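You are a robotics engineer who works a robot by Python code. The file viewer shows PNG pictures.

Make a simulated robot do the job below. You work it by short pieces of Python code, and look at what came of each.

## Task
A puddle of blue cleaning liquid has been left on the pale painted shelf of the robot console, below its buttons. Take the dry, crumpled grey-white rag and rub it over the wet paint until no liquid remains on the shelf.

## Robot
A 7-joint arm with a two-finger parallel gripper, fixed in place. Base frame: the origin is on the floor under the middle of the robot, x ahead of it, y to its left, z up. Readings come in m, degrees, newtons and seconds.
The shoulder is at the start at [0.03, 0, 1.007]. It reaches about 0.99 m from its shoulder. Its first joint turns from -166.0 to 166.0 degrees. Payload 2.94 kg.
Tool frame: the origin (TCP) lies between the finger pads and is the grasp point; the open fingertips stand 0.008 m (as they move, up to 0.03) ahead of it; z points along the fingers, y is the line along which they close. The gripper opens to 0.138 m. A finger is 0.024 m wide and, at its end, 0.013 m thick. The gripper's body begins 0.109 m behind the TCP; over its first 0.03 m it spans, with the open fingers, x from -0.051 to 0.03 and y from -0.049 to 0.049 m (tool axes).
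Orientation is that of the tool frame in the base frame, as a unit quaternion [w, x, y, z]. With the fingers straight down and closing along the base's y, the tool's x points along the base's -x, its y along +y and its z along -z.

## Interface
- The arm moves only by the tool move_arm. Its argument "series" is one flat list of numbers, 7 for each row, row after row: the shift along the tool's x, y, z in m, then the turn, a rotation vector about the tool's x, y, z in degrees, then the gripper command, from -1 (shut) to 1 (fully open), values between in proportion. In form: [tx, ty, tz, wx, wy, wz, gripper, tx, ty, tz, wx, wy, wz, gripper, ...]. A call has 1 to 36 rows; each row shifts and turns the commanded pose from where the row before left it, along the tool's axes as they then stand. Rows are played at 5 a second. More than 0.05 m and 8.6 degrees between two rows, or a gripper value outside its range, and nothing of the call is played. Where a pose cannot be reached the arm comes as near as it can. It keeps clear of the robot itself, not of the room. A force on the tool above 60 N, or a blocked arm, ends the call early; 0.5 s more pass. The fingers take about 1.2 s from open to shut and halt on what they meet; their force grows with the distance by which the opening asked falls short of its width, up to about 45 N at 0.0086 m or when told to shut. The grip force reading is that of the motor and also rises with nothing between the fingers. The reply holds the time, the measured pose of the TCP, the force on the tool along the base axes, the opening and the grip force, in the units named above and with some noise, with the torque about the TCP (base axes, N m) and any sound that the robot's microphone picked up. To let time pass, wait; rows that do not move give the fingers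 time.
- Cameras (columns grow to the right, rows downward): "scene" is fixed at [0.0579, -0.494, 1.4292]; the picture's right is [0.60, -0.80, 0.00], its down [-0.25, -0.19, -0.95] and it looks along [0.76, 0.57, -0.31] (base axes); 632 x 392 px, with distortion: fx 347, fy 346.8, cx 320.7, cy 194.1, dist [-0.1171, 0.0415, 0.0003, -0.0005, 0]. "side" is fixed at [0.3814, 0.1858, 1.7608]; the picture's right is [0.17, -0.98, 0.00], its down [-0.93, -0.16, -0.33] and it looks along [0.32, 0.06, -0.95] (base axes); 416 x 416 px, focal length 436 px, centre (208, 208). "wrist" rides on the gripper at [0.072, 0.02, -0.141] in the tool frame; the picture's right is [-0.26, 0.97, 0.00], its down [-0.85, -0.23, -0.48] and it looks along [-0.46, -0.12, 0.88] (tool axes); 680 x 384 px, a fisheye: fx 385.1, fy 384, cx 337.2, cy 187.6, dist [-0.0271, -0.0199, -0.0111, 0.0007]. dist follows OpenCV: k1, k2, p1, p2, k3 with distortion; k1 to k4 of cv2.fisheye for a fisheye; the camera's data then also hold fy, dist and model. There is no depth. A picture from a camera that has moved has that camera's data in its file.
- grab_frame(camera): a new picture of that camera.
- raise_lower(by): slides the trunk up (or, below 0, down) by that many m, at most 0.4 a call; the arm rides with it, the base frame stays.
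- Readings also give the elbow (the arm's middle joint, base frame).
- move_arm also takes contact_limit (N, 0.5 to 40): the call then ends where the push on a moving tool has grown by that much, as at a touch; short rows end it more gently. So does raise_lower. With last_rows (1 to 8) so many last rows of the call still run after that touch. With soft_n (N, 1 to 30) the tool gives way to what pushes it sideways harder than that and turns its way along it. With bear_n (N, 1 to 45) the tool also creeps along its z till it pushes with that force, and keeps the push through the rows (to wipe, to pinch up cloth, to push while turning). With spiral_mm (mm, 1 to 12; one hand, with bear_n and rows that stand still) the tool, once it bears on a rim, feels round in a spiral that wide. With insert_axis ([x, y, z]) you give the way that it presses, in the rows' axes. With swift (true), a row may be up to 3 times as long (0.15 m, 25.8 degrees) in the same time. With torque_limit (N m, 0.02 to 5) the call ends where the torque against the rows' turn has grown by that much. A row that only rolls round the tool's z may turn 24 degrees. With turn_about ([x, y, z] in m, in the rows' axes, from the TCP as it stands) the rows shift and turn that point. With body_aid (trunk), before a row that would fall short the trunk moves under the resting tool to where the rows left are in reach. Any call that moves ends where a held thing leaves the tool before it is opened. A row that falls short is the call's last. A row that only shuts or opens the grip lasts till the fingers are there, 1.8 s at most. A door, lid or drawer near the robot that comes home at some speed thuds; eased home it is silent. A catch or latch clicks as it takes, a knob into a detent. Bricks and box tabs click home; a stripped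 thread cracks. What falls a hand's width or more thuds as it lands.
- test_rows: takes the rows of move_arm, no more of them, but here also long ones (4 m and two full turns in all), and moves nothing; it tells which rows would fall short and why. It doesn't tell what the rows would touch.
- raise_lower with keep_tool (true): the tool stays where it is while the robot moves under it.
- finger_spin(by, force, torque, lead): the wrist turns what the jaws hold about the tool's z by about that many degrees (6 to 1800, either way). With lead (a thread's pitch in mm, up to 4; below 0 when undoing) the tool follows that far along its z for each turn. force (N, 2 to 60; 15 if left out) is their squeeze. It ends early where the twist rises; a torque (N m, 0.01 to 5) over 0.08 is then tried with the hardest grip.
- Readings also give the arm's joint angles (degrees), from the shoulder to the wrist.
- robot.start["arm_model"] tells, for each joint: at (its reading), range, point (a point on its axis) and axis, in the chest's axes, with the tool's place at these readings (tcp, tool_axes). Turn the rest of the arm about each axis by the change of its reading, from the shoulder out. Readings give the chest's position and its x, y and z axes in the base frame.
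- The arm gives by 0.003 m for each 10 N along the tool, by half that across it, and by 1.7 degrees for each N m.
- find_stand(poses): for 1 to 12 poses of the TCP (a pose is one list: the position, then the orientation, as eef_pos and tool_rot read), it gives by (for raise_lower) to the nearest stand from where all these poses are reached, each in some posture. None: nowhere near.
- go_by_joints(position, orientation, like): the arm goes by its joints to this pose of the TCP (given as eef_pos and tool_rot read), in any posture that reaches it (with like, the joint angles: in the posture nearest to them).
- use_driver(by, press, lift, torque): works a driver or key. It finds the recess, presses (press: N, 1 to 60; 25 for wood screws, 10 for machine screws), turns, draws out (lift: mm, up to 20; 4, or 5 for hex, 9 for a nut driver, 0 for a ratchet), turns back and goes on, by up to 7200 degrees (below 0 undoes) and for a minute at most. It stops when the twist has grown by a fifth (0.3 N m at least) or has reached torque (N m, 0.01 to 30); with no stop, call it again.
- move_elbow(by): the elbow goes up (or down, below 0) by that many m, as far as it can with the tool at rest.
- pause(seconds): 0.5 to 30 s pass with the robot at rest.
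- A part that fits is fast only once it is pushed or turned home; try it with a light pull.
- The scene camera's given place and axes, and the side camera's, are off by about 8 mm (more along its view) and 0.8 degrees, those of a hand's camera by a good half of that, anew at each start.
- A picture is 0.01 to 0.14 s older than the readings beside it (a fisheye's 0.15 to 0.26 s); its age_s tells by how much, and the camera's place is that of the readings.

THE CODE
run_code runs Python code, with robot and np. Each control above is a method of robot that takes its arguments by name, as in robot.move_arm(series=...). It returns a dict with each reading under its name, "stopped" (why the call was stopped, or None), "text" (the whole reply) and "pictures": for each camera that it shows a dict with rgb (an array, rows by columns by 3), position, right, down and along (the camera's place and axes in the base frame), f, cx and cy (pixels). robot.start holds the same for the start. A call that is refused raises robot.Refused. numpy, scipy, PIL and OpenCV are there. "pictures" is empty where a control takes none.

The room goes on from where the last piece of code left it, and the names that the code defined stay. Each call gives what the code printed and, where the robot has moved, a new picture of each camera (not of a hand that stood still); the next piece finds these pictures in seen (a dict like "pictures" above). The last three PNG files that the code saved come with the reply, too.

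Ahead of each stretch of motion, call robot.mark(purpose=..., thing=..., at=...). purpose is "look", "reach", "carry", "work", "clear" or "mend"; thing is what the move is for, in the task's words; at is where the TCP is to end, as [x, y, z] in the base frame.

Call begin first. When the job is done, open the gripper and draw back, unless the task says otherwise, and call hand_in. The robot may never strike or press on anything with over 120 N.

Request:
begin()

```text
The code runs in /workdir/runs/start0.
time_s: 0.0
eef_pos: [0.5541, -0.0401, 1.1124]
tool_rot: [-0.001, 0.0, 1.0, 0.0]
contact_force: [-0.5, -0.6, -0.1]
ft_torque: [-0.04, 0.02, 0.0]
grip_width: 0.138
grasp_force: 0.1
joint angles: [3.7, 24.4, -1.4, 60.7, 0.6, 94.9, -4.9]
elbow: [0.2094, -0.0094, 1.3225]
trunk travel left (down, up): [-0.228, 0.226]
chest position: [-0.0001, 0.0, 1.0072]
chest axes: [[1.0, 0.0, 0.0], [0.0, 1.0, 0.0], [0.0, 0.0, 1.0]]
at 0 s; pictures: scene, wrist, side
```

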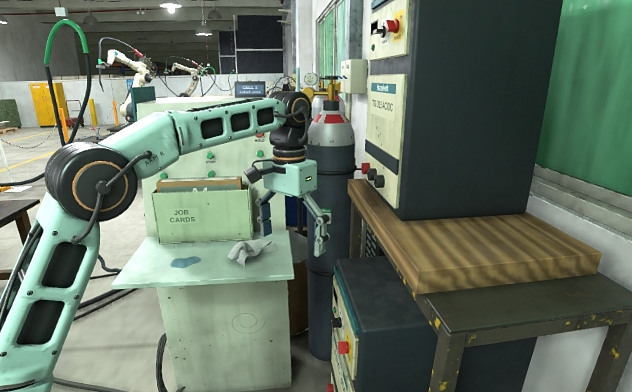

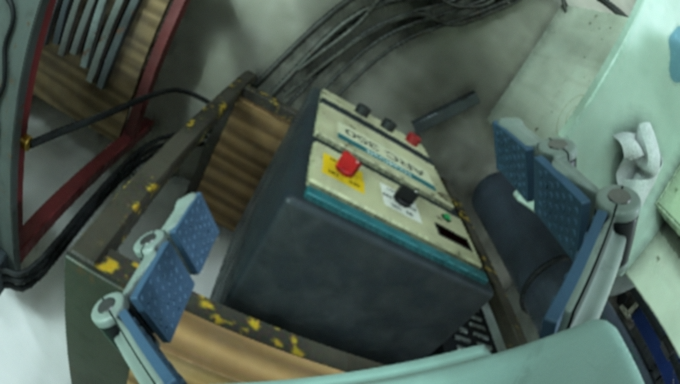

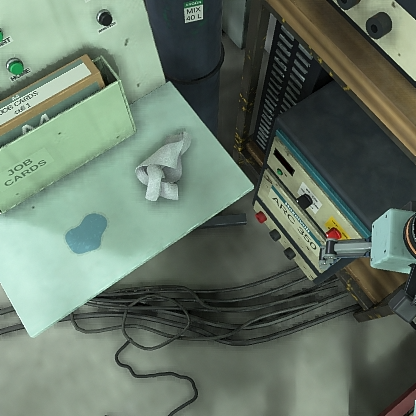

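```python
from PIL import Image
import cv2
S=robot.start
print(S.keys())
for k,v in S['pictures'].items():
    print(k,{a:b for a,b in v.items() if a!='rgb'})
print(S['arm_model'])
def crop(p,box,s,name):
    im=Image.fromarray(p['rgb'] if isinstance(p,dict) else p).crop(box)
    im=im.resize((im.width*s,im.height*s),Image.BICUBIC); im.save(name)
def avg(cam,n=8):
    fr=[robot.grab_frame(camera=cam)['pictures'][cam] for i in range(n)]
    p=dict(fr[-1]); p['rgb']=np.mean([f['rgb'] for f in fr],0).round().astype(np.uint8); return p
P0={c:avg(c) for c in ['scene','side','wrist']}
crop(P0['scene'],(100,190,310,310),6,'a.png')
crop(P0['side'],(0,70,270,350),4,'b.png')
crop(P0['wrist'],(500,0,680,300),4,'c.png')
```

```text
dict_keys(['stopped', 'text', 'time_s', 'eef_pos', 'tool_rot', 'contact_force', 'ft_torque', 'grip_width', 'grasp_force', 'joint angles', 'elbow', 'trunk travel left (down, up)', 'chest position', 'chest axes', 'pictures', 'arm_model'])
scene {'position': array([ 0.0579, -0.494 ,  1.4292]), 'right': array([ 0.6008, -0.7994,  0.    ]), 'down': array([-0.2496, -0.1876, -0.95  ]), 'along': array([ 0.7594,  0.5707, -0.3123]), 'f': 347.0, 'cx': 320.7, 'cy': 194.1, 'fy': 346.8, 'dist': array([-0.1171,  0.0415,  0.0003, -0.0005,  0.    ]), 'model': 'radial', 'age_s': 0.027}
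wrist {'position': array([ 0.4817, -0.0224,  1.2532]), 'right': array([2.633e-01, 9.648e-01, 2.000e-04]), 'down': array([ 0.8477, -0.2315,  0.4772]), 'along': array([ 0.4604, -0.1255, -0.8788]), 'f': 385.1, 'cx': 337.2, 'cy': 187.6, 'fy': 384.0, 'dist': array([-0.0271, -0.0199, -0.0111,  0.0007]), 'model': 'fisheye', 'age_s': 0.196}
side {'position': array([0.3814, 0.1858, 1.7608]), 'right': array([ 0.1726, -0.985 ,  0.    ]), 'down': array([-0.931 , -0.1631, -0.3266]), 'along': array([ 0.3217,  0.0564, -0.9452]), 'f': 435.9, 'cx': 208.0, 'cy': 208.0, 'age_s': 0.028}
{'at': [3.69, 24.39, -1.42, 60.69, 0.6, 94.92, -4.93], 'range': [[-164.0, 164.0], [-84.0, 118.0], [-147.0, 147.0], [2.0, 147.0], [-164.0, 164.0], [-115.0, 115.0], [-172.0, 172.0]], 'point': [[0.03, 0.0, -0.14], [0.03, 0.0, 0.0], [0.0745, -0.0029, 0.0984], [0.2094, -0.0124, 0.3137], [0.3177, -0.0214, 0.3574], [0.5539, -0.0418, 0.3779], [0.5539, -0.0418, 0.3079]], 'axis': [[0.0, 0.0, -1.0], [0.0644, 0.9979, 0.0], [0.4121, -0.0266, 0.9107], [0.0869, 0.9962, -0.0103], [0.9926, -0.0857, 0.0859], [0.086, 0.9963, 0.0001], [0.0001, 0.0001, -1.0]], 'slides': [False, False, False, False, False, False, False], 'tcp': [0.5539, -0.0418, 0.1059], 'tool_axes': [[-1.0, 0.0, -0.0001], [0.0, 1.0, 0.0001], [0.0001, 0.0001, -1.0]]}
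at 0 s; pictures: a.png, b.png, c.png
```

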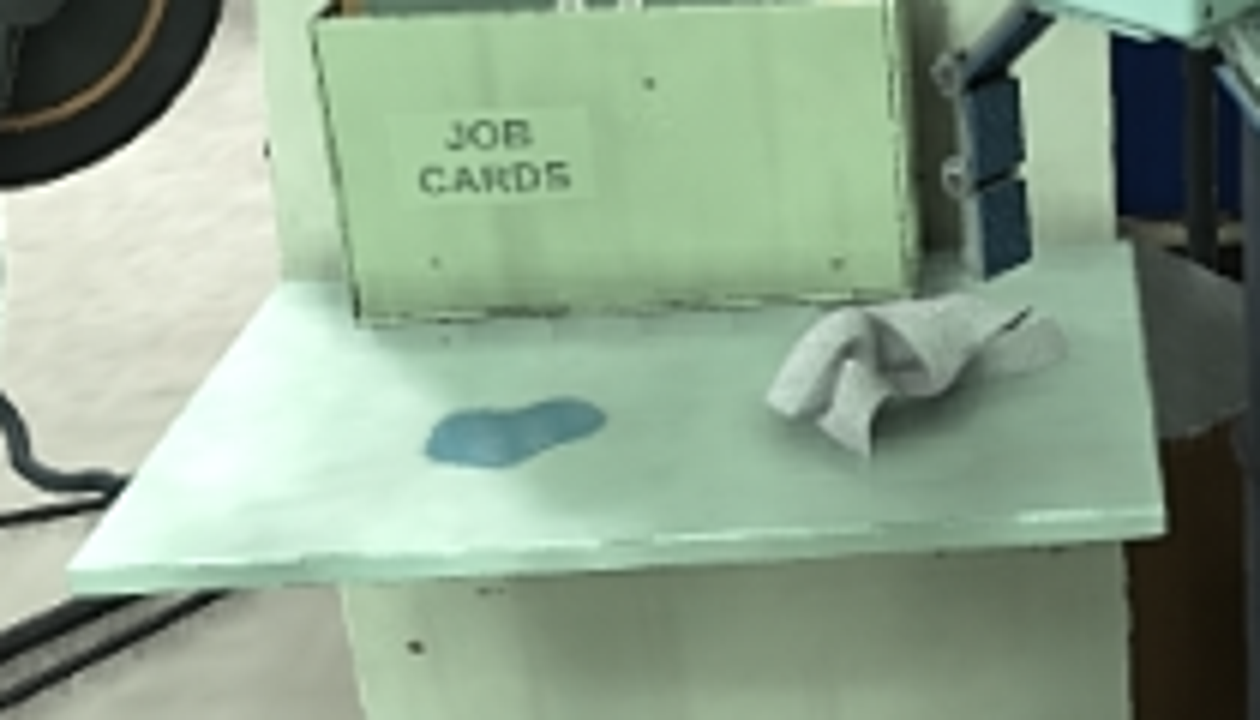

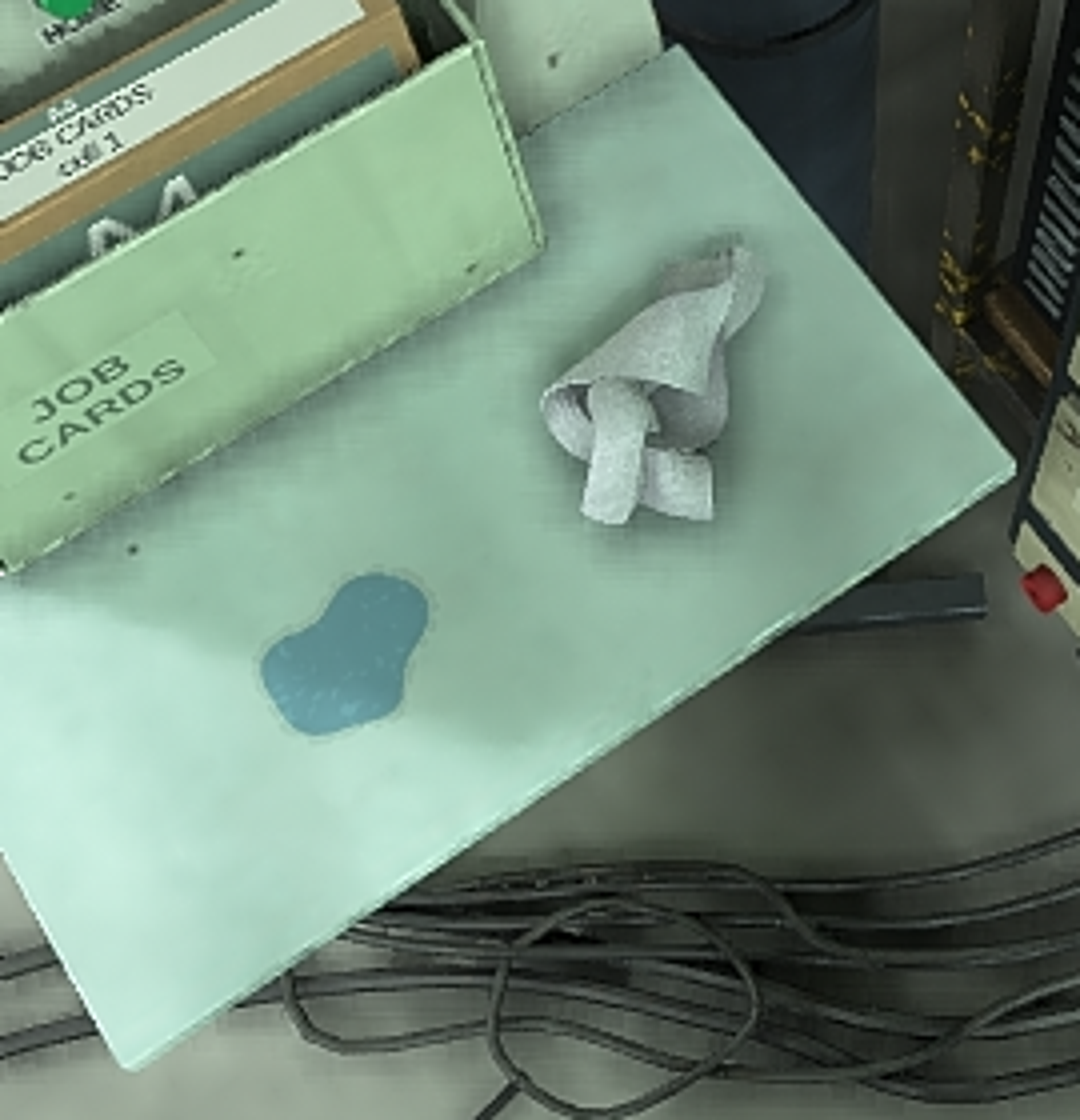

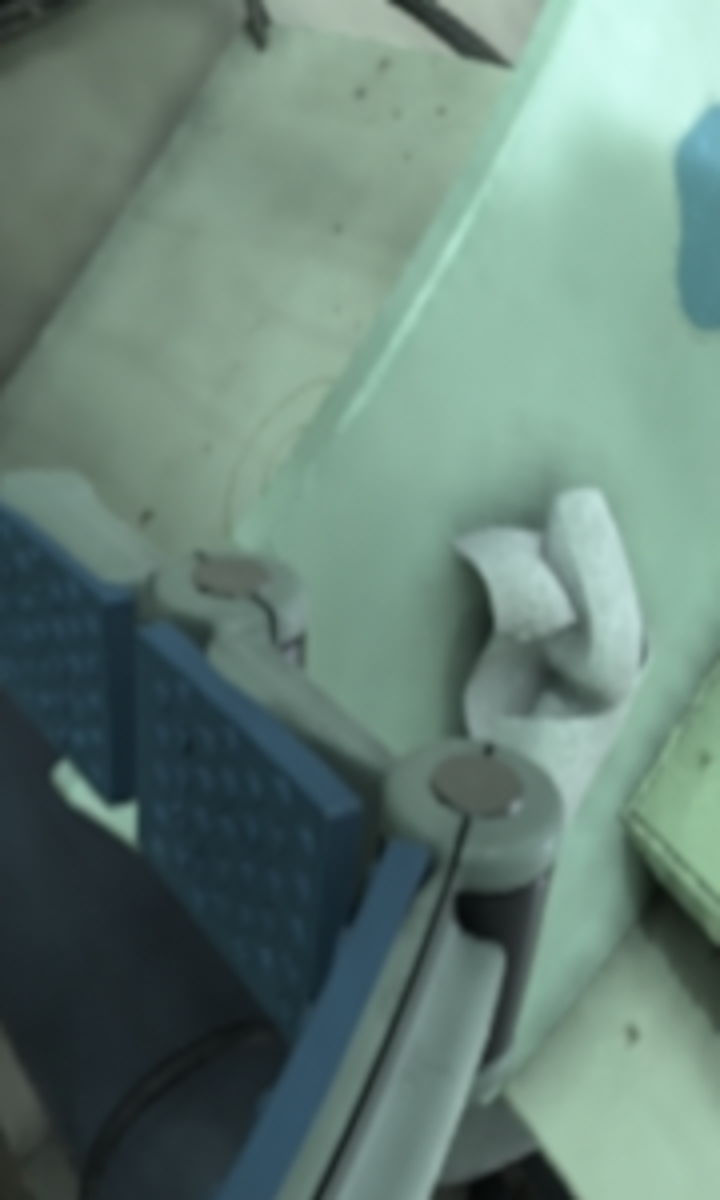

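```python
np.set_printoptions(precision=4,suppress=True)
from scipy.spatial.transform import Rotation as R
def K(p): return np.array([[p['f'],0,p['cx']],[0,p.get('fy',p['f']),p['cy']],[0,0,1.]])
def ray(p,uv):
    uv=np.array(uv,float).reshape(1,1,2)
    m=p.get('model')
    if m=='fisheye': n=cv2.fisheye.undistortPoints(uv,K(p),np.array(p['dist'],float))
    elif m=='radial': n=cv2.undistortPoints(uv,K(p),np.array(p['dist'],float))
    else: n=cv2.undistortPoints(uv,K(p),None)
    n=n.ravel(); d=n[0]*p['right']+n[1]*p['down']+p['along']
    return np.array(p['position']),d/np.linalg.norm(d)
def proj(p,X):
    X=np.atleast_2d(np.array(X,float))-p['position']
    c=X@np.array([p['right'],p['down'],p['along']]).T
    m=p.get('model'); z=np.zeros(3)
    if m=='fisheye': u,_=cv2.fisheye.projectPoints(c.reshape(-1,1,3),z,z,K(p),np.array(p['dist'],float))
    else: u,_=cv2.projectPoints(c.reshape(-1,1,3),z,z,K(p),np.array(p['dist'],float) if m else None)
    return u.reshape(-1,2)
def tri(*obs):
    A=np.zeros((3,3));b=np.zeros(3);rs=[ray(p,uv) for p,uv in obs]
    for o,d in rs:
        M=np.eye(3)-np.outer(d,d);A+=M;b+=M@o
    X=np.linalg.solve(A,b)
    return X,np.array([np.linalg.norm(np.cross(X-o,d)) for o,d in rs])
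def onz(p,uv,z):
    o,d=ray(p,uv);return o+d*(z-o[2])/d[2]
sc=lambda u,v:(P0['scene'],(100+u/6-.5,190+v/6-.5))
sd=lambda u,v:(P0['side'],(u/4-.5,70+v/4-.5))
wr=lambda u,v:(P0['wrist'],(500+u/4-.5,v/4-.5))
pts={'FL':[sc(68,570),sd(130,1068)],'FR':[sc(1163,508),sd(1015,465)],'BR':[sc(1130,240),sd(680,45)],
'boxBR':[sc(912,293),sd(541,243),wr(626,815)],'boxBL':[sc(358,323),sd(5,573)],'boxTR':[sc(895,0),sd(478,42)],
'ragcorner':[sc(870,458),sd(712,519),wr(455,543)],'ragtip':[sc(1030,308),sd(733,250)],'ragflap':[sc(780,410),sd(607,522),wr(577,490)],'pud':[sc(512,432),sd(347,655)]}
for k,v in pts.items(): print(k,*tri(*v))
crop(P0['scene'],(100,60,420,392),4,'a.png')
crop(P0['side'],(120,115,210,215),10,'b.png')
crop(P0['scene'],(215,225,290,275),14,'c.png')
```

```text
FL [0.3658 0.5365 0.8565] [0.0042 0.0042]
FR [0.7636 0.1473 0.8507] [0.0031 0.0031]
BR [1.003  0.3876 0.8537] [0.0045 0.0045]
boxBR [0.8575 0.4392 0.8544] [0.0022 0.0075 0.0062]
boxBL [0.6048 0.6806 0.8585] [0.0058 0.0058]
boxTR [0.8547 0.4387 1.051 ] [0.0054 0.0054]
ragcorner [0.7064 0.3085 0.8515] [0.0011 0.0069 0.006 ]
ragtip [0.8514 0.3259 0.8815] [0.0008 0.0008]
ragflap [0.689  0.3616 0.8691] [0.0018 0.0075 0.006 ]
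pud [0.592  0.4864 0.8547] [0.0048 0.0048]
at 0 s; pictures: a.png, b.png, c.png
```

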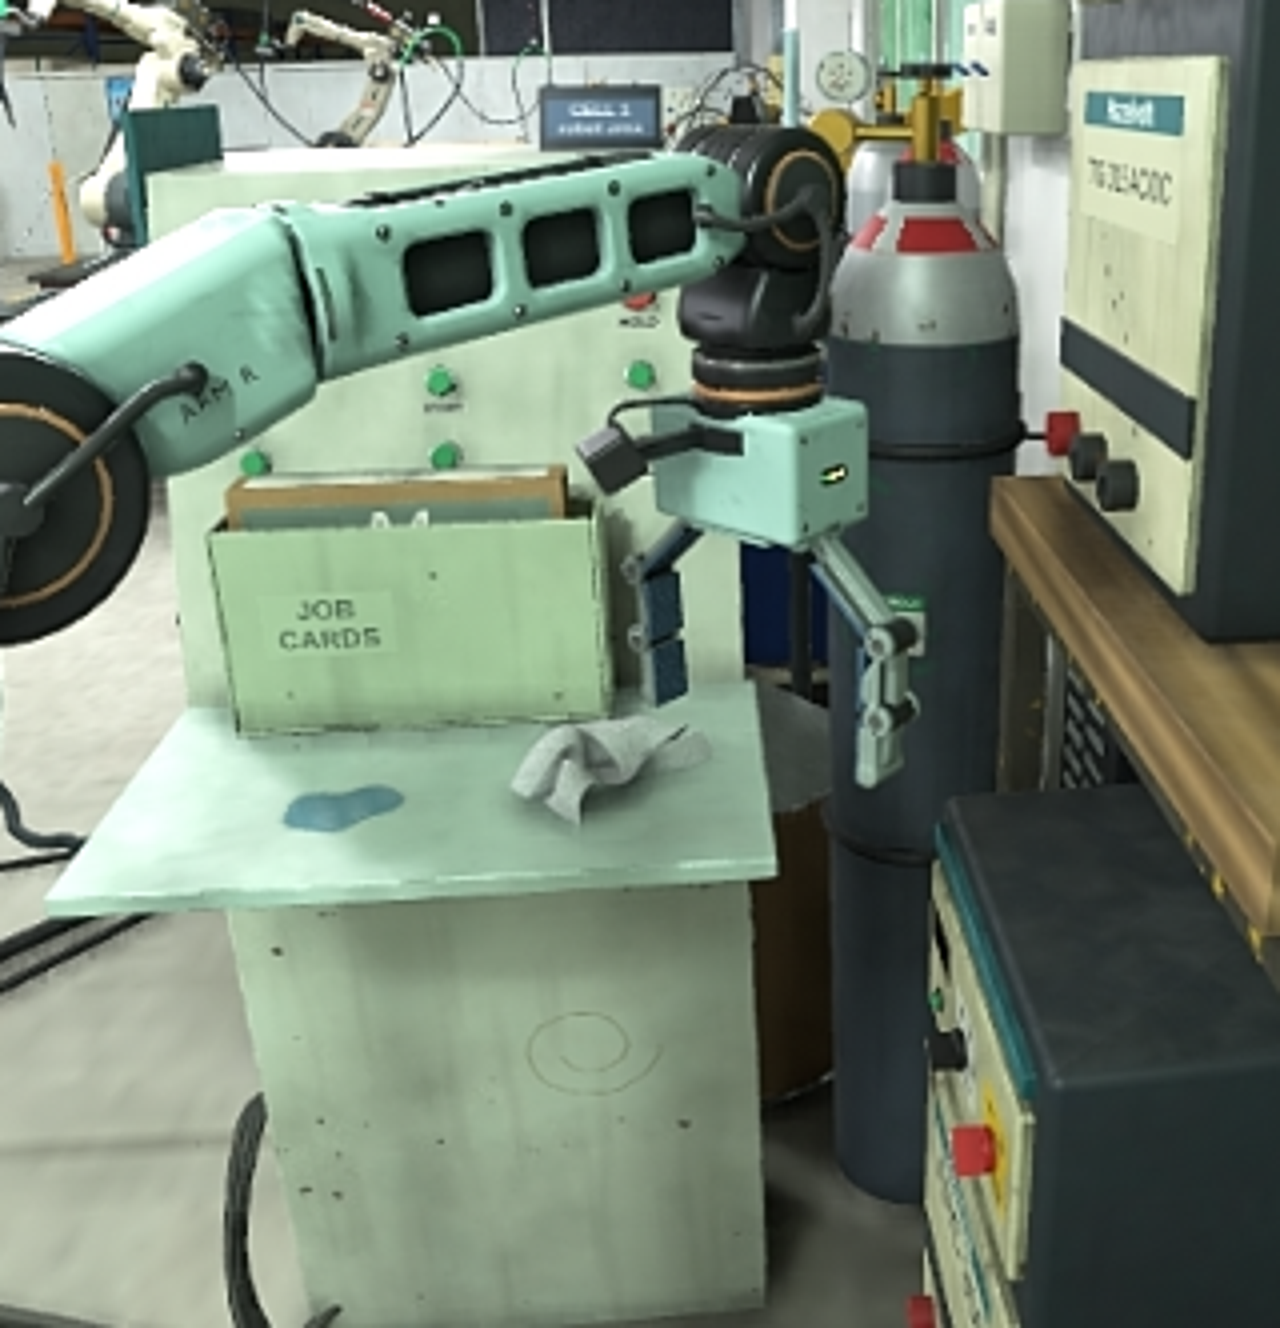

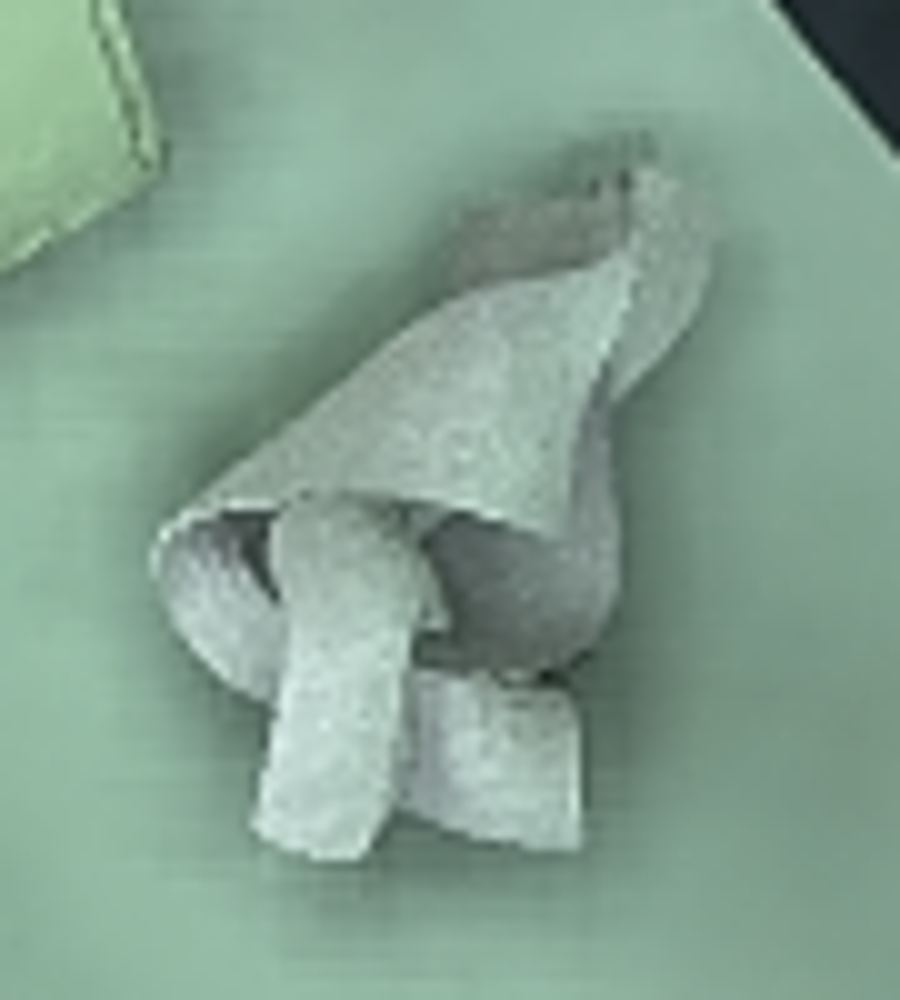

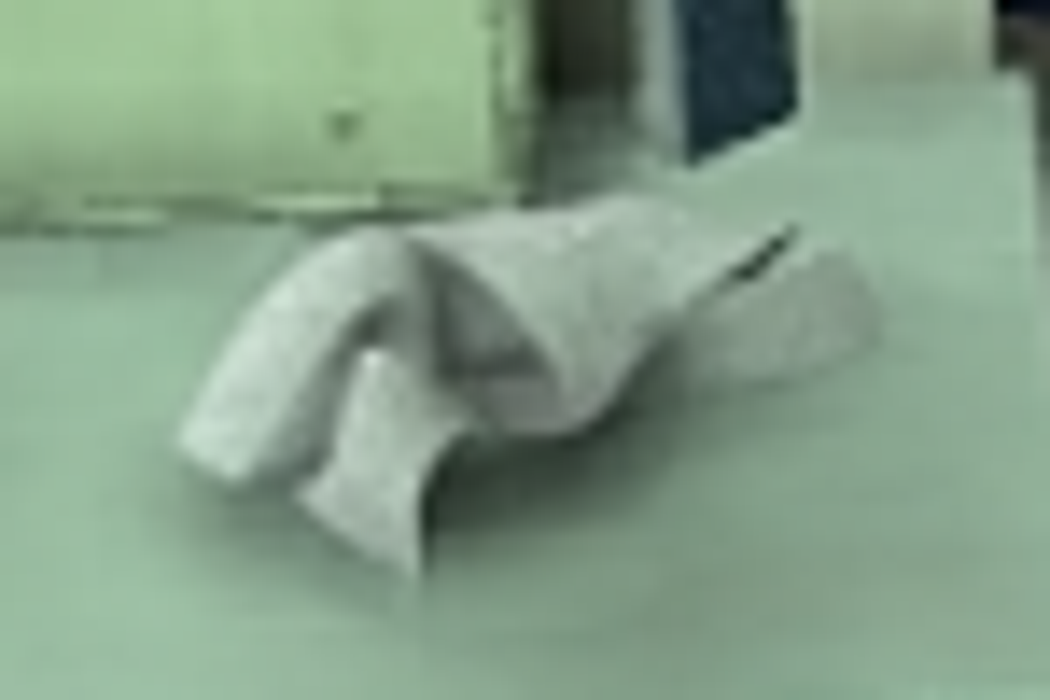

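```python
sd2=lambda u,v:(P0['side'],(120+u/10-.5,115+v/10-.5))
sc2=lambda u,v:(P0['scene'],(215+u/14-.5,225+v/14-.5))
for k,v in {'hoodtop':[sd2(330,492),sc2(405,238)],'hoodcorner':[sd2(555,535),sc2(560,400)],'ridge':[sd2(450,300),sc2(640,195)],'tip':[sd2(630,260),sc2(740,270)],'tail':[sd2(700,230),sc2(870,310)]}.items(): print(k,*tri(*v))
print('left',onz(*sd2(155,560),0.88),'right',onz(*sd2(620,580),0.875),'mid',onz(*sd2(400,500),0.89))
U=np.array([0.715,-0.699,0]);U/=np.linalg.norm(U);V=np.array([-U[1],U[0],0])
im=P0['side']['rgb'].astype(int)
m=((im[...,2]-im[...,0])>40)&(im[...,0]<125);m[:200]=0;m[270:]=0;m[:,120:]=0
ys,xs=np.nonzero(m);PUD=np.array([onz(P0['side'],(x,y),0.853) for x,y in zip(xs,ys)])
print(PUD.mean(0),(PUD@U).min(),(PUD@U).max(),(PUD@V).min(),(PUD@V).max())
for k in pts: X=tri(*pts[k])[0];print(k,X@U,X@V)
def Rq(q): return R.from_quat([q[1],q[2],q[3],q[0]])
def qR(r): q=r.as_quat();return [q[3],q[0],q[1],q[2]]
def ori(yaw,lean): return R.from_euler('z',yaw,degrees=True)*R.from_euler('y',180-lean,degrees=True)
print(ori(0,30).as_matrix())
for yaw in (-5,5,15):
  for lean in (20,25,30,35):
    print(yaw,lean,robot.find_stand(poses=[[0.765,0.345,0.87]+qR(ori(yaw,lean))])['text'])
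for lean in (20,25,30):
    print(lean,robot.find_stand(poses=[list(U*u+V*v+[0,0,.87])+qR(ori(40,lean)) for u in (0,0.17) for v in (0.7,0.82)])['text'])
```

```text
hoodtop [0.7575 0.371  0.9003] [0.0043 0.0043]
hoodcorner [0.7688 0.3275 0.8656] [0.0021 0.0021]
ridge [0.8149 0.354  0.8933] [0.0088 0.0088]
tip [0.8304 0.3231 0.8792] [0.0001 0.0001]
tail [0.8555 0.3091 0.8598] [0.0049 0.0049]
left [0.7395 0.4119 0.88  ] right [0.7546 0.3107 0.875 ] mid [0.7587 0.3597 0.89  ]
[0.5862 0.4883 0.853 ] 0.03429885572639205 0.12719089846851375 0.7210320883927627 0.7937857878919802
FL -0.11352855764709574 0.639340549449143
FR 0.443056600839947 0.6391687292120939
BR 0.4462845397861048 0.9783359500120427
boxBR 0.30617547442410464 0.913484149806521
boxBL -0.04325325100440199 0.9094674450497584
boxTR 0.3044311648249926 0.9111909352310588
ragcorner 0.2894325075620864 0.7144086940689418
ragtip 0.38100109538840315 0.8282142558961743
ragflap 0.23992748272714534 0.7402307281615134
pud 0.08335427116071586 0.7616529510863606
[[-0.866  0.     0.5  ]
 [ 0.     1.     0.   ]
 [-0.5    0.    -0.866]]
-5 20 by: None
-5 25 by: None
-5 30 by: None
-5 35 by: None
5 20 by: None
5 25 by: None
5 30 by: None
5 35 by: 0.0
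15 20 by: None
15 25 by: None
15 30 by: None
15 35 by: 0.0
20 by: None
25 by: None
30 by: 0.1
at 0 s; pictures: scene, wrist, side
```

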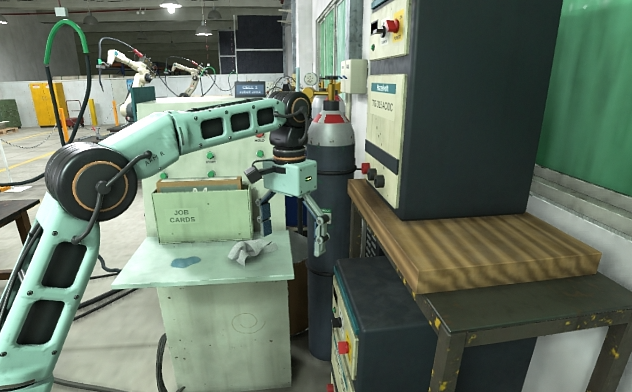

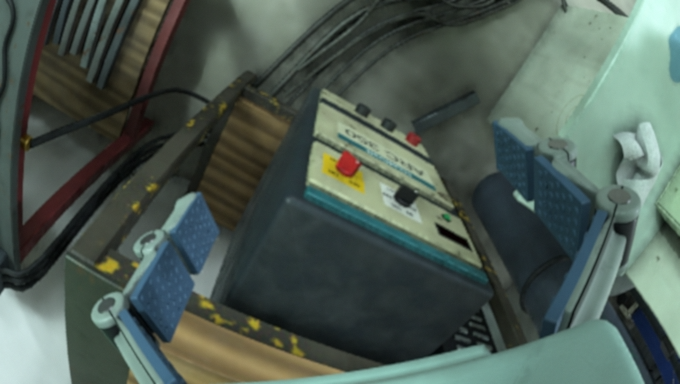

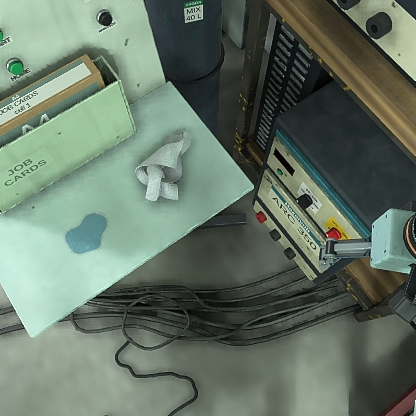

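```python
from scipy.spatial.transform import Slerp
last=robot.start
def cur(): return np.array(last['eef_pos']),Rq(last['tool_rot'])
def rows(poses,start=None):
    p,r=start if start is not None else cur();out=[]
    for q,s,g in poses:
        out+=list(r.inv().apply(np.array(q)-p))+list((r.inv()*s).as_rotvec(degrees=True))+[g];p,r=np.array(q),s
    return [float(x) for x in out]
def seg(p0,r0,p1,r1,n,g0,g1=None,via=None,ease=True):
    g1=g0 if g1 is None else g1;sl=Slerp([0,1],R.concatenate([r0,r1]));o=[]
    p0=np.array(p0,float);p1=np.array(p1,float)
    for i in range(1,n+1):
        t=i/n;s=(1-np.cos(np.pi*t))/2 if ease else t
        p=p0+(p1-p0)*s if via is None else (1-s)**2*p0+2*s*(1-s)*np.array(via)+s*s*p1
        o.append((p,sl(min(s,1)),g0+(g1-g0)*s))
    return o
def go(poses,**kw):
    global last
    last=robot.move_arm(series=rows(poses),**kw);print(last['text']);return last
print('table edge',tri((P0['scene'],(348,180)),(P0['side'],(262,-5))),[onz(P0['side'],uv,1.13) for uv in ((265,0),(416,155))])
RG=ori(0,40);G=np.array([0.768,0.355,0.875]);PRE=G-0.09*RG.apply([0,0,1])+[0,0,0.03]
p,r=cur();path=seg(p,r,PRE,RG,16,1,via=[0.61,0.30,1.09])
print(PRE,robot.test_rows(series=rows(path+seg(PRE,RG,G,RG,6,1)))['text'])
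W=[(U*u+V*v+[0,0,.87],ori(30,40),-1) for u,v in ((0.18,.76),(0.18,.83),(-.02,.83),(-.02,.7))]
print(robot.test_rows(series=rows(path+seg(PRE,RG,G+[.01,0,-.01],RG,6,1)+W))['text'])
```

```text
table edge (array([1.111 , 0.1877, 1.0628]), array([0.018, 0.018])) [array([1.0115, 0.1901, 1.13  ]), array([ 0.7417, -0.0885,  1.13  ])]
[0.7101 0.355  0.9739] every row is in reach
every row is in reach
at 0 s; pictures: scene, wrist, side
```

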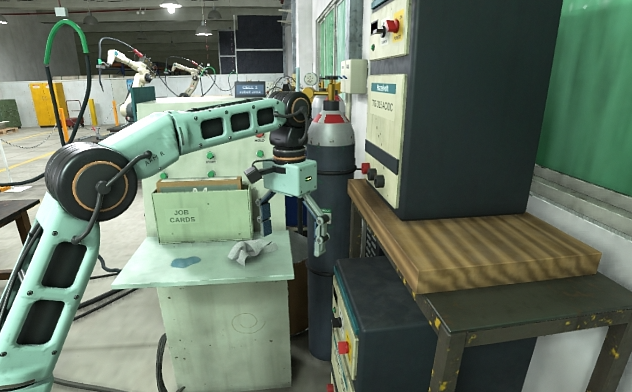

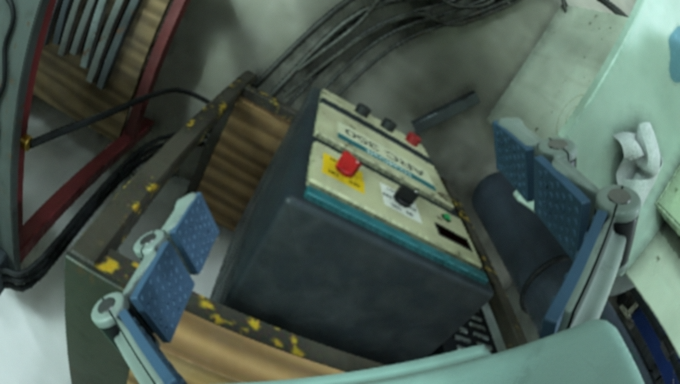

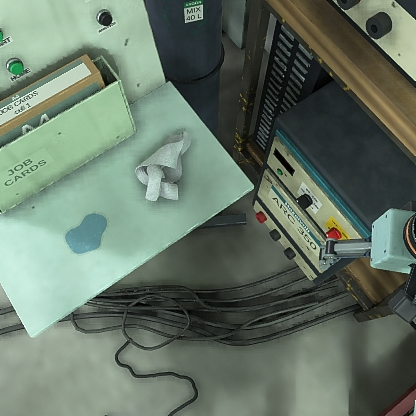

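```python
path=seg(p,r,PRE,RG,18,1,via=[0.61,0.26,1.08])
print(np.linalg.norm(np.array(rows(path)).reshape(-1,7)[:,:3],axis=1).max())
robot.mark(purpose='reach',thing='rag',at=[float(x) for x in PRE])
go(path)
P1={c:avg(c,4) for c in ['scene','side','wrist']}
crop(P1['wrist'],(0,0,680,384),2,'a.png')
crop(P1['scene'],(130,160,330,310),6,'b.png')
crop(P1['side'],(50,70,300,350),4,'c.png')
```

```text
0.04088703897876053
time_s: 4.1
eef_pos: [0.7113, 0.353, 0.9752]
tool_rot: [0.339, 0.001, 0.941, 0.0]
contact_force: [-0.3, -0.4, -0.3]
ft_torque: [0.01, -0.03, -0.01]
grip_width: 0.138
grasp_force: 0.1
joint angles: [-38.1, 43.3, -6.0, 62.5, -25.7, 43.5, 49.0]
elbow: [0.2448, 0.1665, 1.2461]
joints allow a turn about the tool's z of: [160.0, -240.0]
trunk travel left (down, up): [-0.228, 0.226]
chest position: [-0.0001, 0.0, 1.0072]
chest axes: [[1.0, 0.0, 0.0], [0.0, 1.0, 0.0], [0.0, 0.0, 1.0]]
at 4 s; pictures: scene, wrist, side, a.png, b.png, c.png
```

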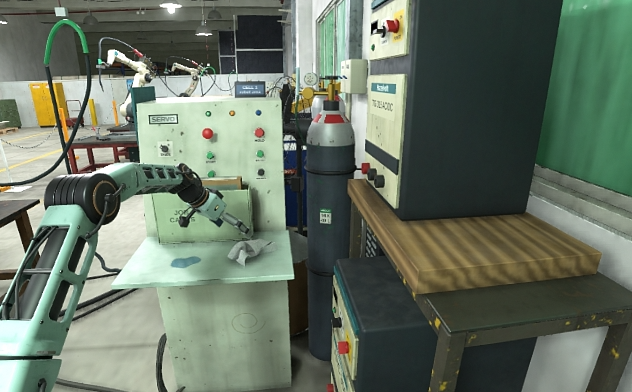

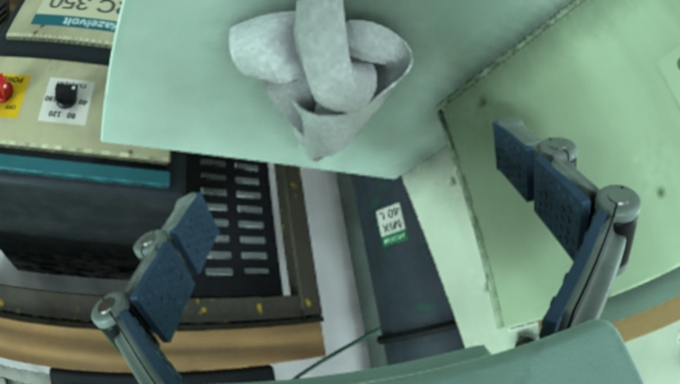

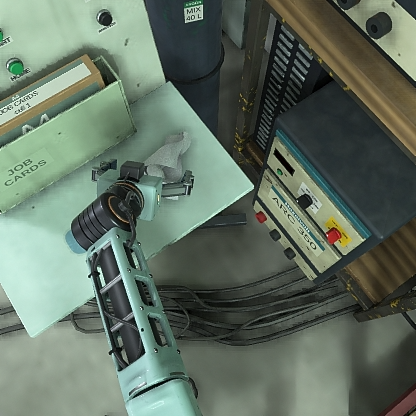

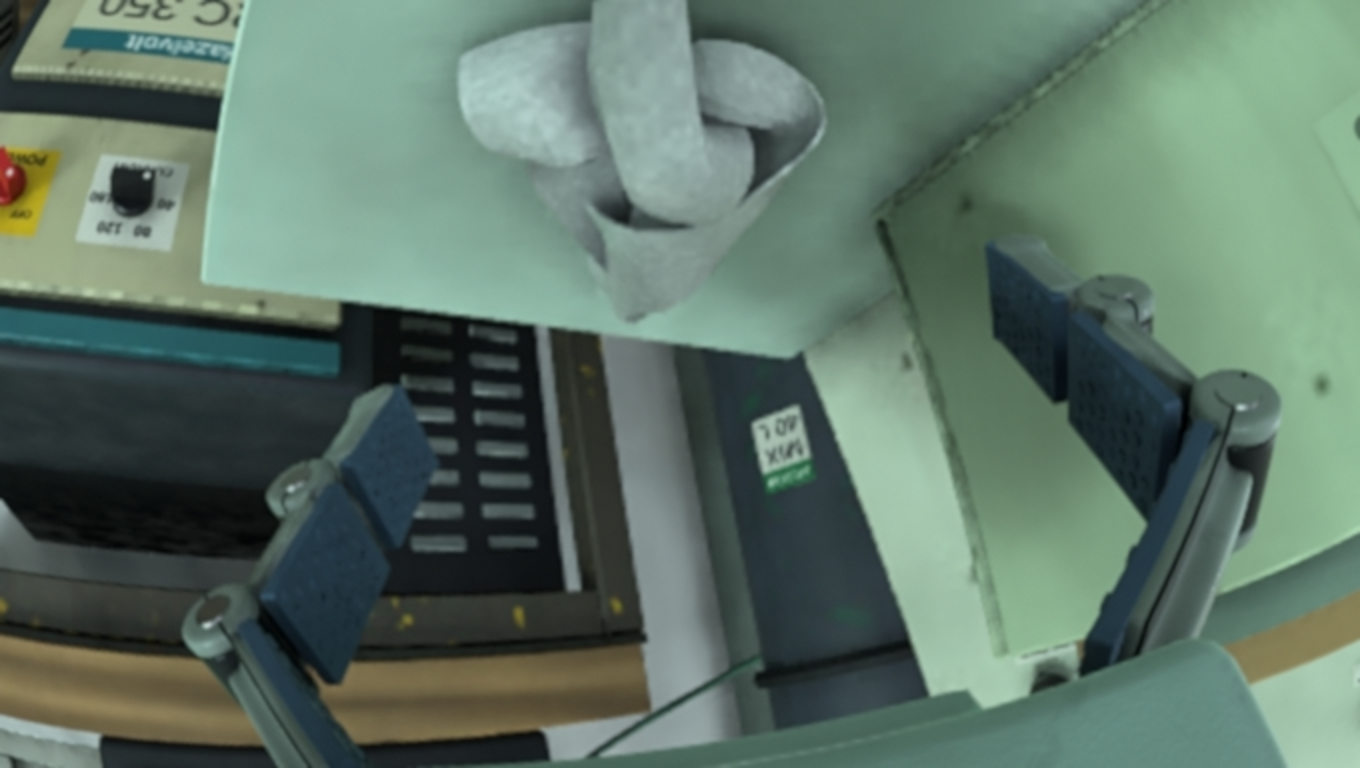

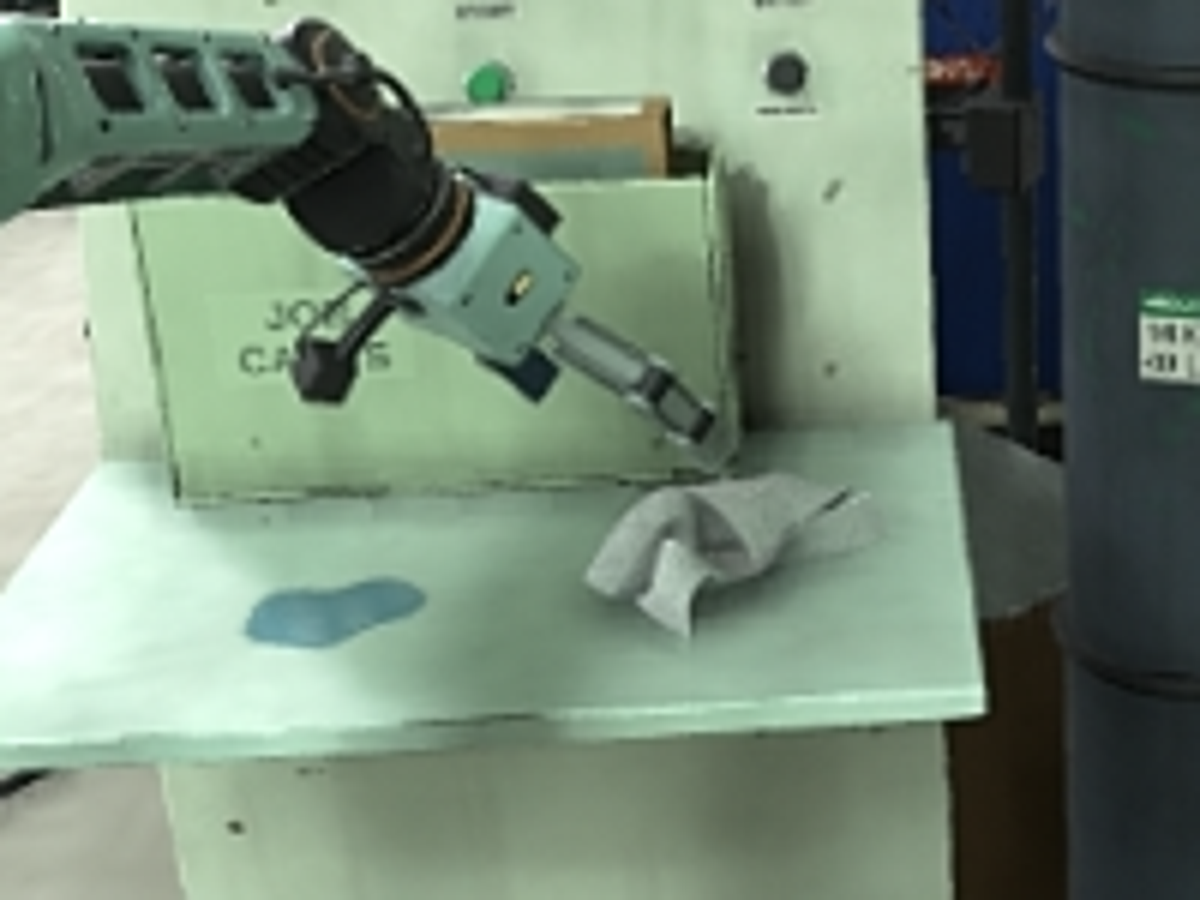

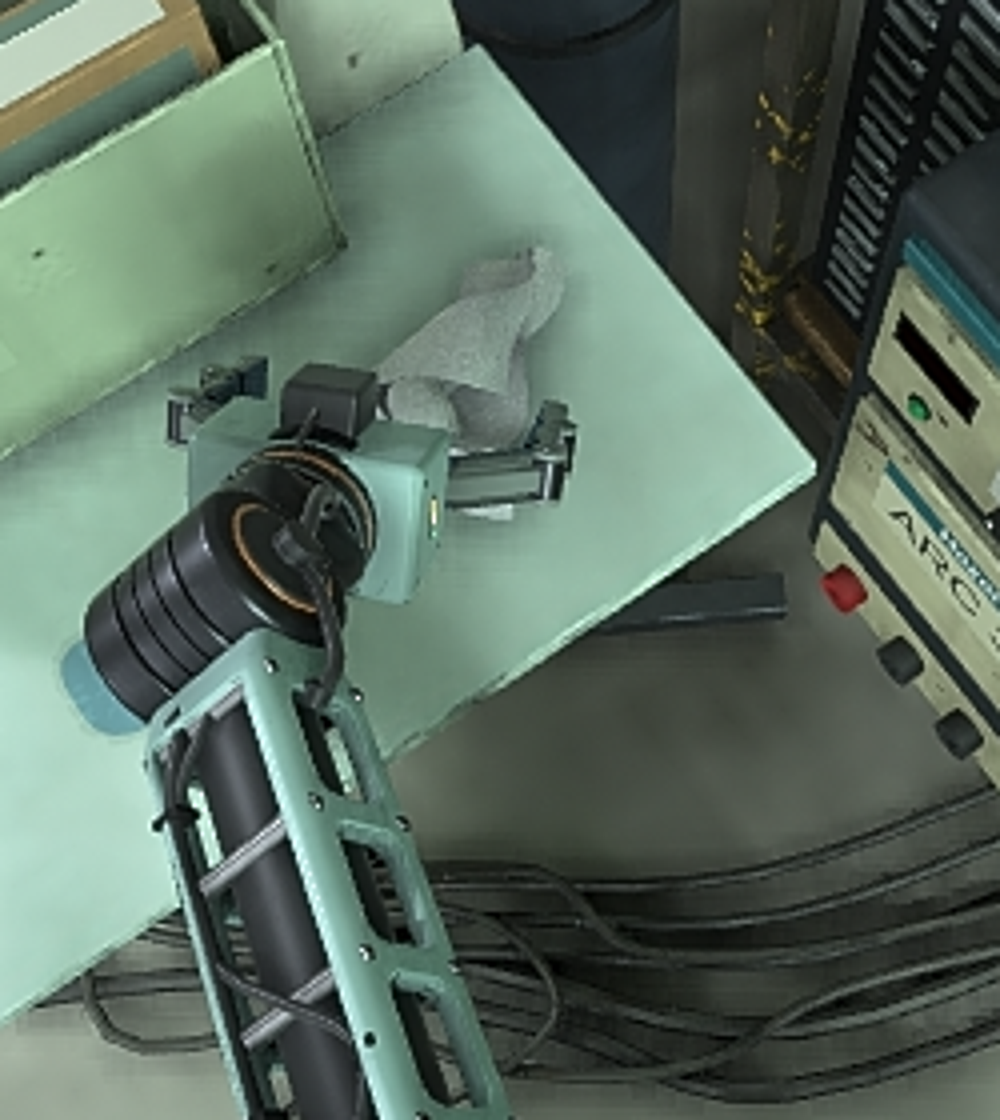

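```python
from scipy.optimize import least_squares
w1=lambda u,v:(P1['wrist'],(u/2-.5,v/2-.5))
for P in (P0,P1):
    for c in P: P[c]['name']=c
obs={'FL':[sc(68,570),sd(130,1068)],'FR':[sc(1163,508),sd(1015,465),w1(205,282)],'BR':[sc(1130,240),sd(680,45),w1(792,359)],
'boxBR':[sc(912,293),sd(541,243),wr(626,815),w1(876,215)],'boxBL':[sc(358,323),sd(5,573)],'boxTR':[sc(895,0),sd(478,42),w1(1003,657)],
'screw1':[sc(837,265),sd(471,268),w1(966,204),wr(705,760)],'screw2':[sc(649,83),sd(238,254),w1(1322,384)],'screw3':[sd(552,62),wr(632,1034),w1(907,360),(P1['scene'],(130+829/6-.5,160+371/6-.5))],
'ragcorner':[sc(870,458),sd(712,519),wr(455,543)]}
def corr(p,d):
    q=dict(p);A=np.array([p['right'],p['down'],p['along']]).T
    q['position']=p['position']+A@d[:3];B=A@R.from_rotvec(d[3:]).as_matrix();q['right'],q['down'],q['along']=B.T;return q
cams=['scene','side','wrist'];names=list(obs)
def res(x):
    D={c:x[6*i:6*i+6] for i,c in enumerate(cams)};X=x[19:].reshape(-1,3);o=[]
    for n,Xi in zip(names,X):
        for p,uv in obs[n]: o+=list((proj(corr(p,D[p['name']]),Xi)[0]-uv)/0.6)
        if n in('FL','FR','BR','boxBR','boxBL'): o.append((Xi[2]-x[18])/0.002)
    for c in cams:
        k=.55 if c=='wrist' else 1;o+=list(D[c][:3]/(.005*k))+list(D[c][3:]/(np.radians(.5)*k))
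    return np.array(o)
x0=np.r_[np.zeros(18),.853,np.ravel([tri(*obs[n])[0] for n in names])]
so=least_squares(res,x0);print(so.cost,so.x[18]);D={c:so.x[6*i:6*i+6] for i,c in enumerate(cams)};print(D)
for n,X in zip(names,so.x[19:].reshape(-1,3)):print(n,X,X@U,X@V)
C=lambda p:corr(p,D[p['name']])
cc=lambda o:(C(o[0]),o[1])
for k,v in {'hoodtop':[sd2(330,492),sc2(405,238),w1(705,225)],'hoodcorner':[sd2(555,535),sc2(560,400),w1(587,205)],'left':[sd2(155,560),w1(825,115)],'tip':[sd2(630,260),w1(632,320)],'right':[sd2(600,640),w1(530,175)]}.items(): print(k,*tri(*map(cc,v)))
PUD=np.array([onz(C(P0['side']),(x,y),so.x[18]) for x,y in zip(xs,ys)])
print(PUD.mean(0),(PUD@U).min(),(PUD@U).max(),(PUD@V).min(),(PUD@V).max())
crop(P1['wrist'],(200,0,440,180),5,'a.png')
```

```text
8.596322801040559 0.8553290747015622
{'scene': array([-0.0009, -0.0025,  0.0008,  0.0002,  0.0015, -0.0027]), 'side': array([ 0.0016, -0.003 ,  0.0019,  0.0063,  0.0026,  0.0072]), 'wrist': array([-0.0009, -0.0011, -0.0029,  0.0002,  0.0025, -0.001 ])}
FL [0.3736 0.5387 0.8548] -0.10941390992150553 0.6463891604912357
FR [0.7694 0.1467 0.8531] 0.4476060301002576 0.6427471141926048
BR [1.0107 0.3866 0.8557] 0.452456868170458 0.9829533598136492
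boxBR [0.8602 0.4367 0.8573] 0.30981816842279486 0.9135639964265785
boxBL [0.6141 0.6834 0.8557] -0.03863222452670317 0.9179546128248328
boxTR [0.8579 0.4359 1.0561] 0.30873692439979333 0.9113949754596848
screw1 [0.8264 0.4672 0.8815] 0.2643461512232733 0.9117349190217673
screw2 [0.7509 0.5398 1.0091] 0.15956393282778536 0.910917058551488
screw3 [0.9615 0.448  0.8922] 0.3743868662827969 0.992497814301014
ragcorner [0.7089 0.3078 0.8553] 0.2917180818281864 0.7156980524300114
hoodtop [0.7614 0.3661 0.9056] [0.003  0.0011 0.0026]
hoodcorner [0.7741 0.3245 0.8722] [0.0008 0.0043 0.0036]
left [0.7498 0.4087 0.8833] [0.0002 0.0002]
tip [0.8366 0.3201 0.8915] [0.0024 0.0024]
right [0.7518 0.3107 0.8737] [0.0012 0.0012]
[0.5974 0.4861 0.8553] 0.044021315483436074 0.1367690811643145 0.7272919573458448 0.7999251697604484
at 4 s; pictures: a.png
```

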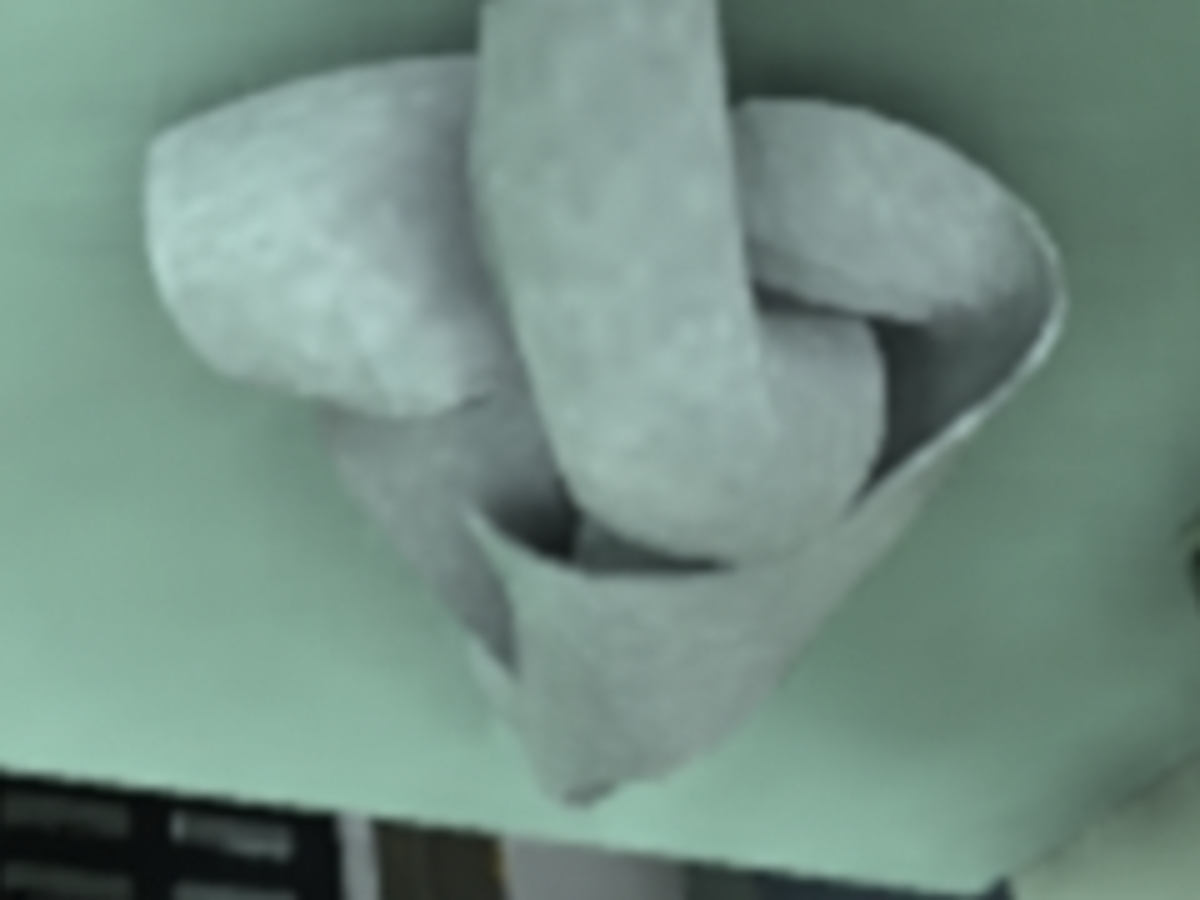

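```python
ZS=0.855
G=np.array([0.758,0.355,0.895])
robot.mark(purpose='reach',thing='rag',at=[float(x) for x in G])
p,r=cur()
go(seg(p,r,G,RG,7,1)+[(G,RG,g) for g in (0.6,0.2,-0.2,-0.6,-1,-1)])
def look(n=4):
    P={c:avg(c,n) for c in cams}
    for c in P:P[c]['name']=c
    crop(P['wrist'],(0,0,680,384),2,'a.png')
    crop(P['scene'],(100,170,310,310),6,'b.png')
    crop(P['side'],(0,70,270,350),4,'c.png')
    return P
P2=look()
```

```text
time_s: 18.4
eef_pos: [0.7575, 0.3557, 0.8952]
tool_rot: [0.346, -0.003, 0.938, 0.0]
contact_force: [0.5, 0.7, 0.5]
mean force: [0.08, -0.07, 0.04]
ft_torque: [0.01, 0.01, 0.0]
grip_width: 0.0167
grasp_force: 42.7
joint angles: [-35.7, 54.8, -6.5, 55.1, -25.8, 38.1, 49.2]
elbow: [0.2879, 0.1814, 1.1878]
joints allow a turn about the tool's z of: [150.0, -230.0]
trunk travel left (down, up): [-0.228, 0.226]
chest position: [-0.0001, 0.0, 1.0072]
chest axes: [[1.0, 0.0, 0.0001], [0.0, 1.0, 0.0], [-0.0001, 0.0, 1.0]]
at 19 s; pictures: scene, wrist, side, a.png, b.png, c.png
```

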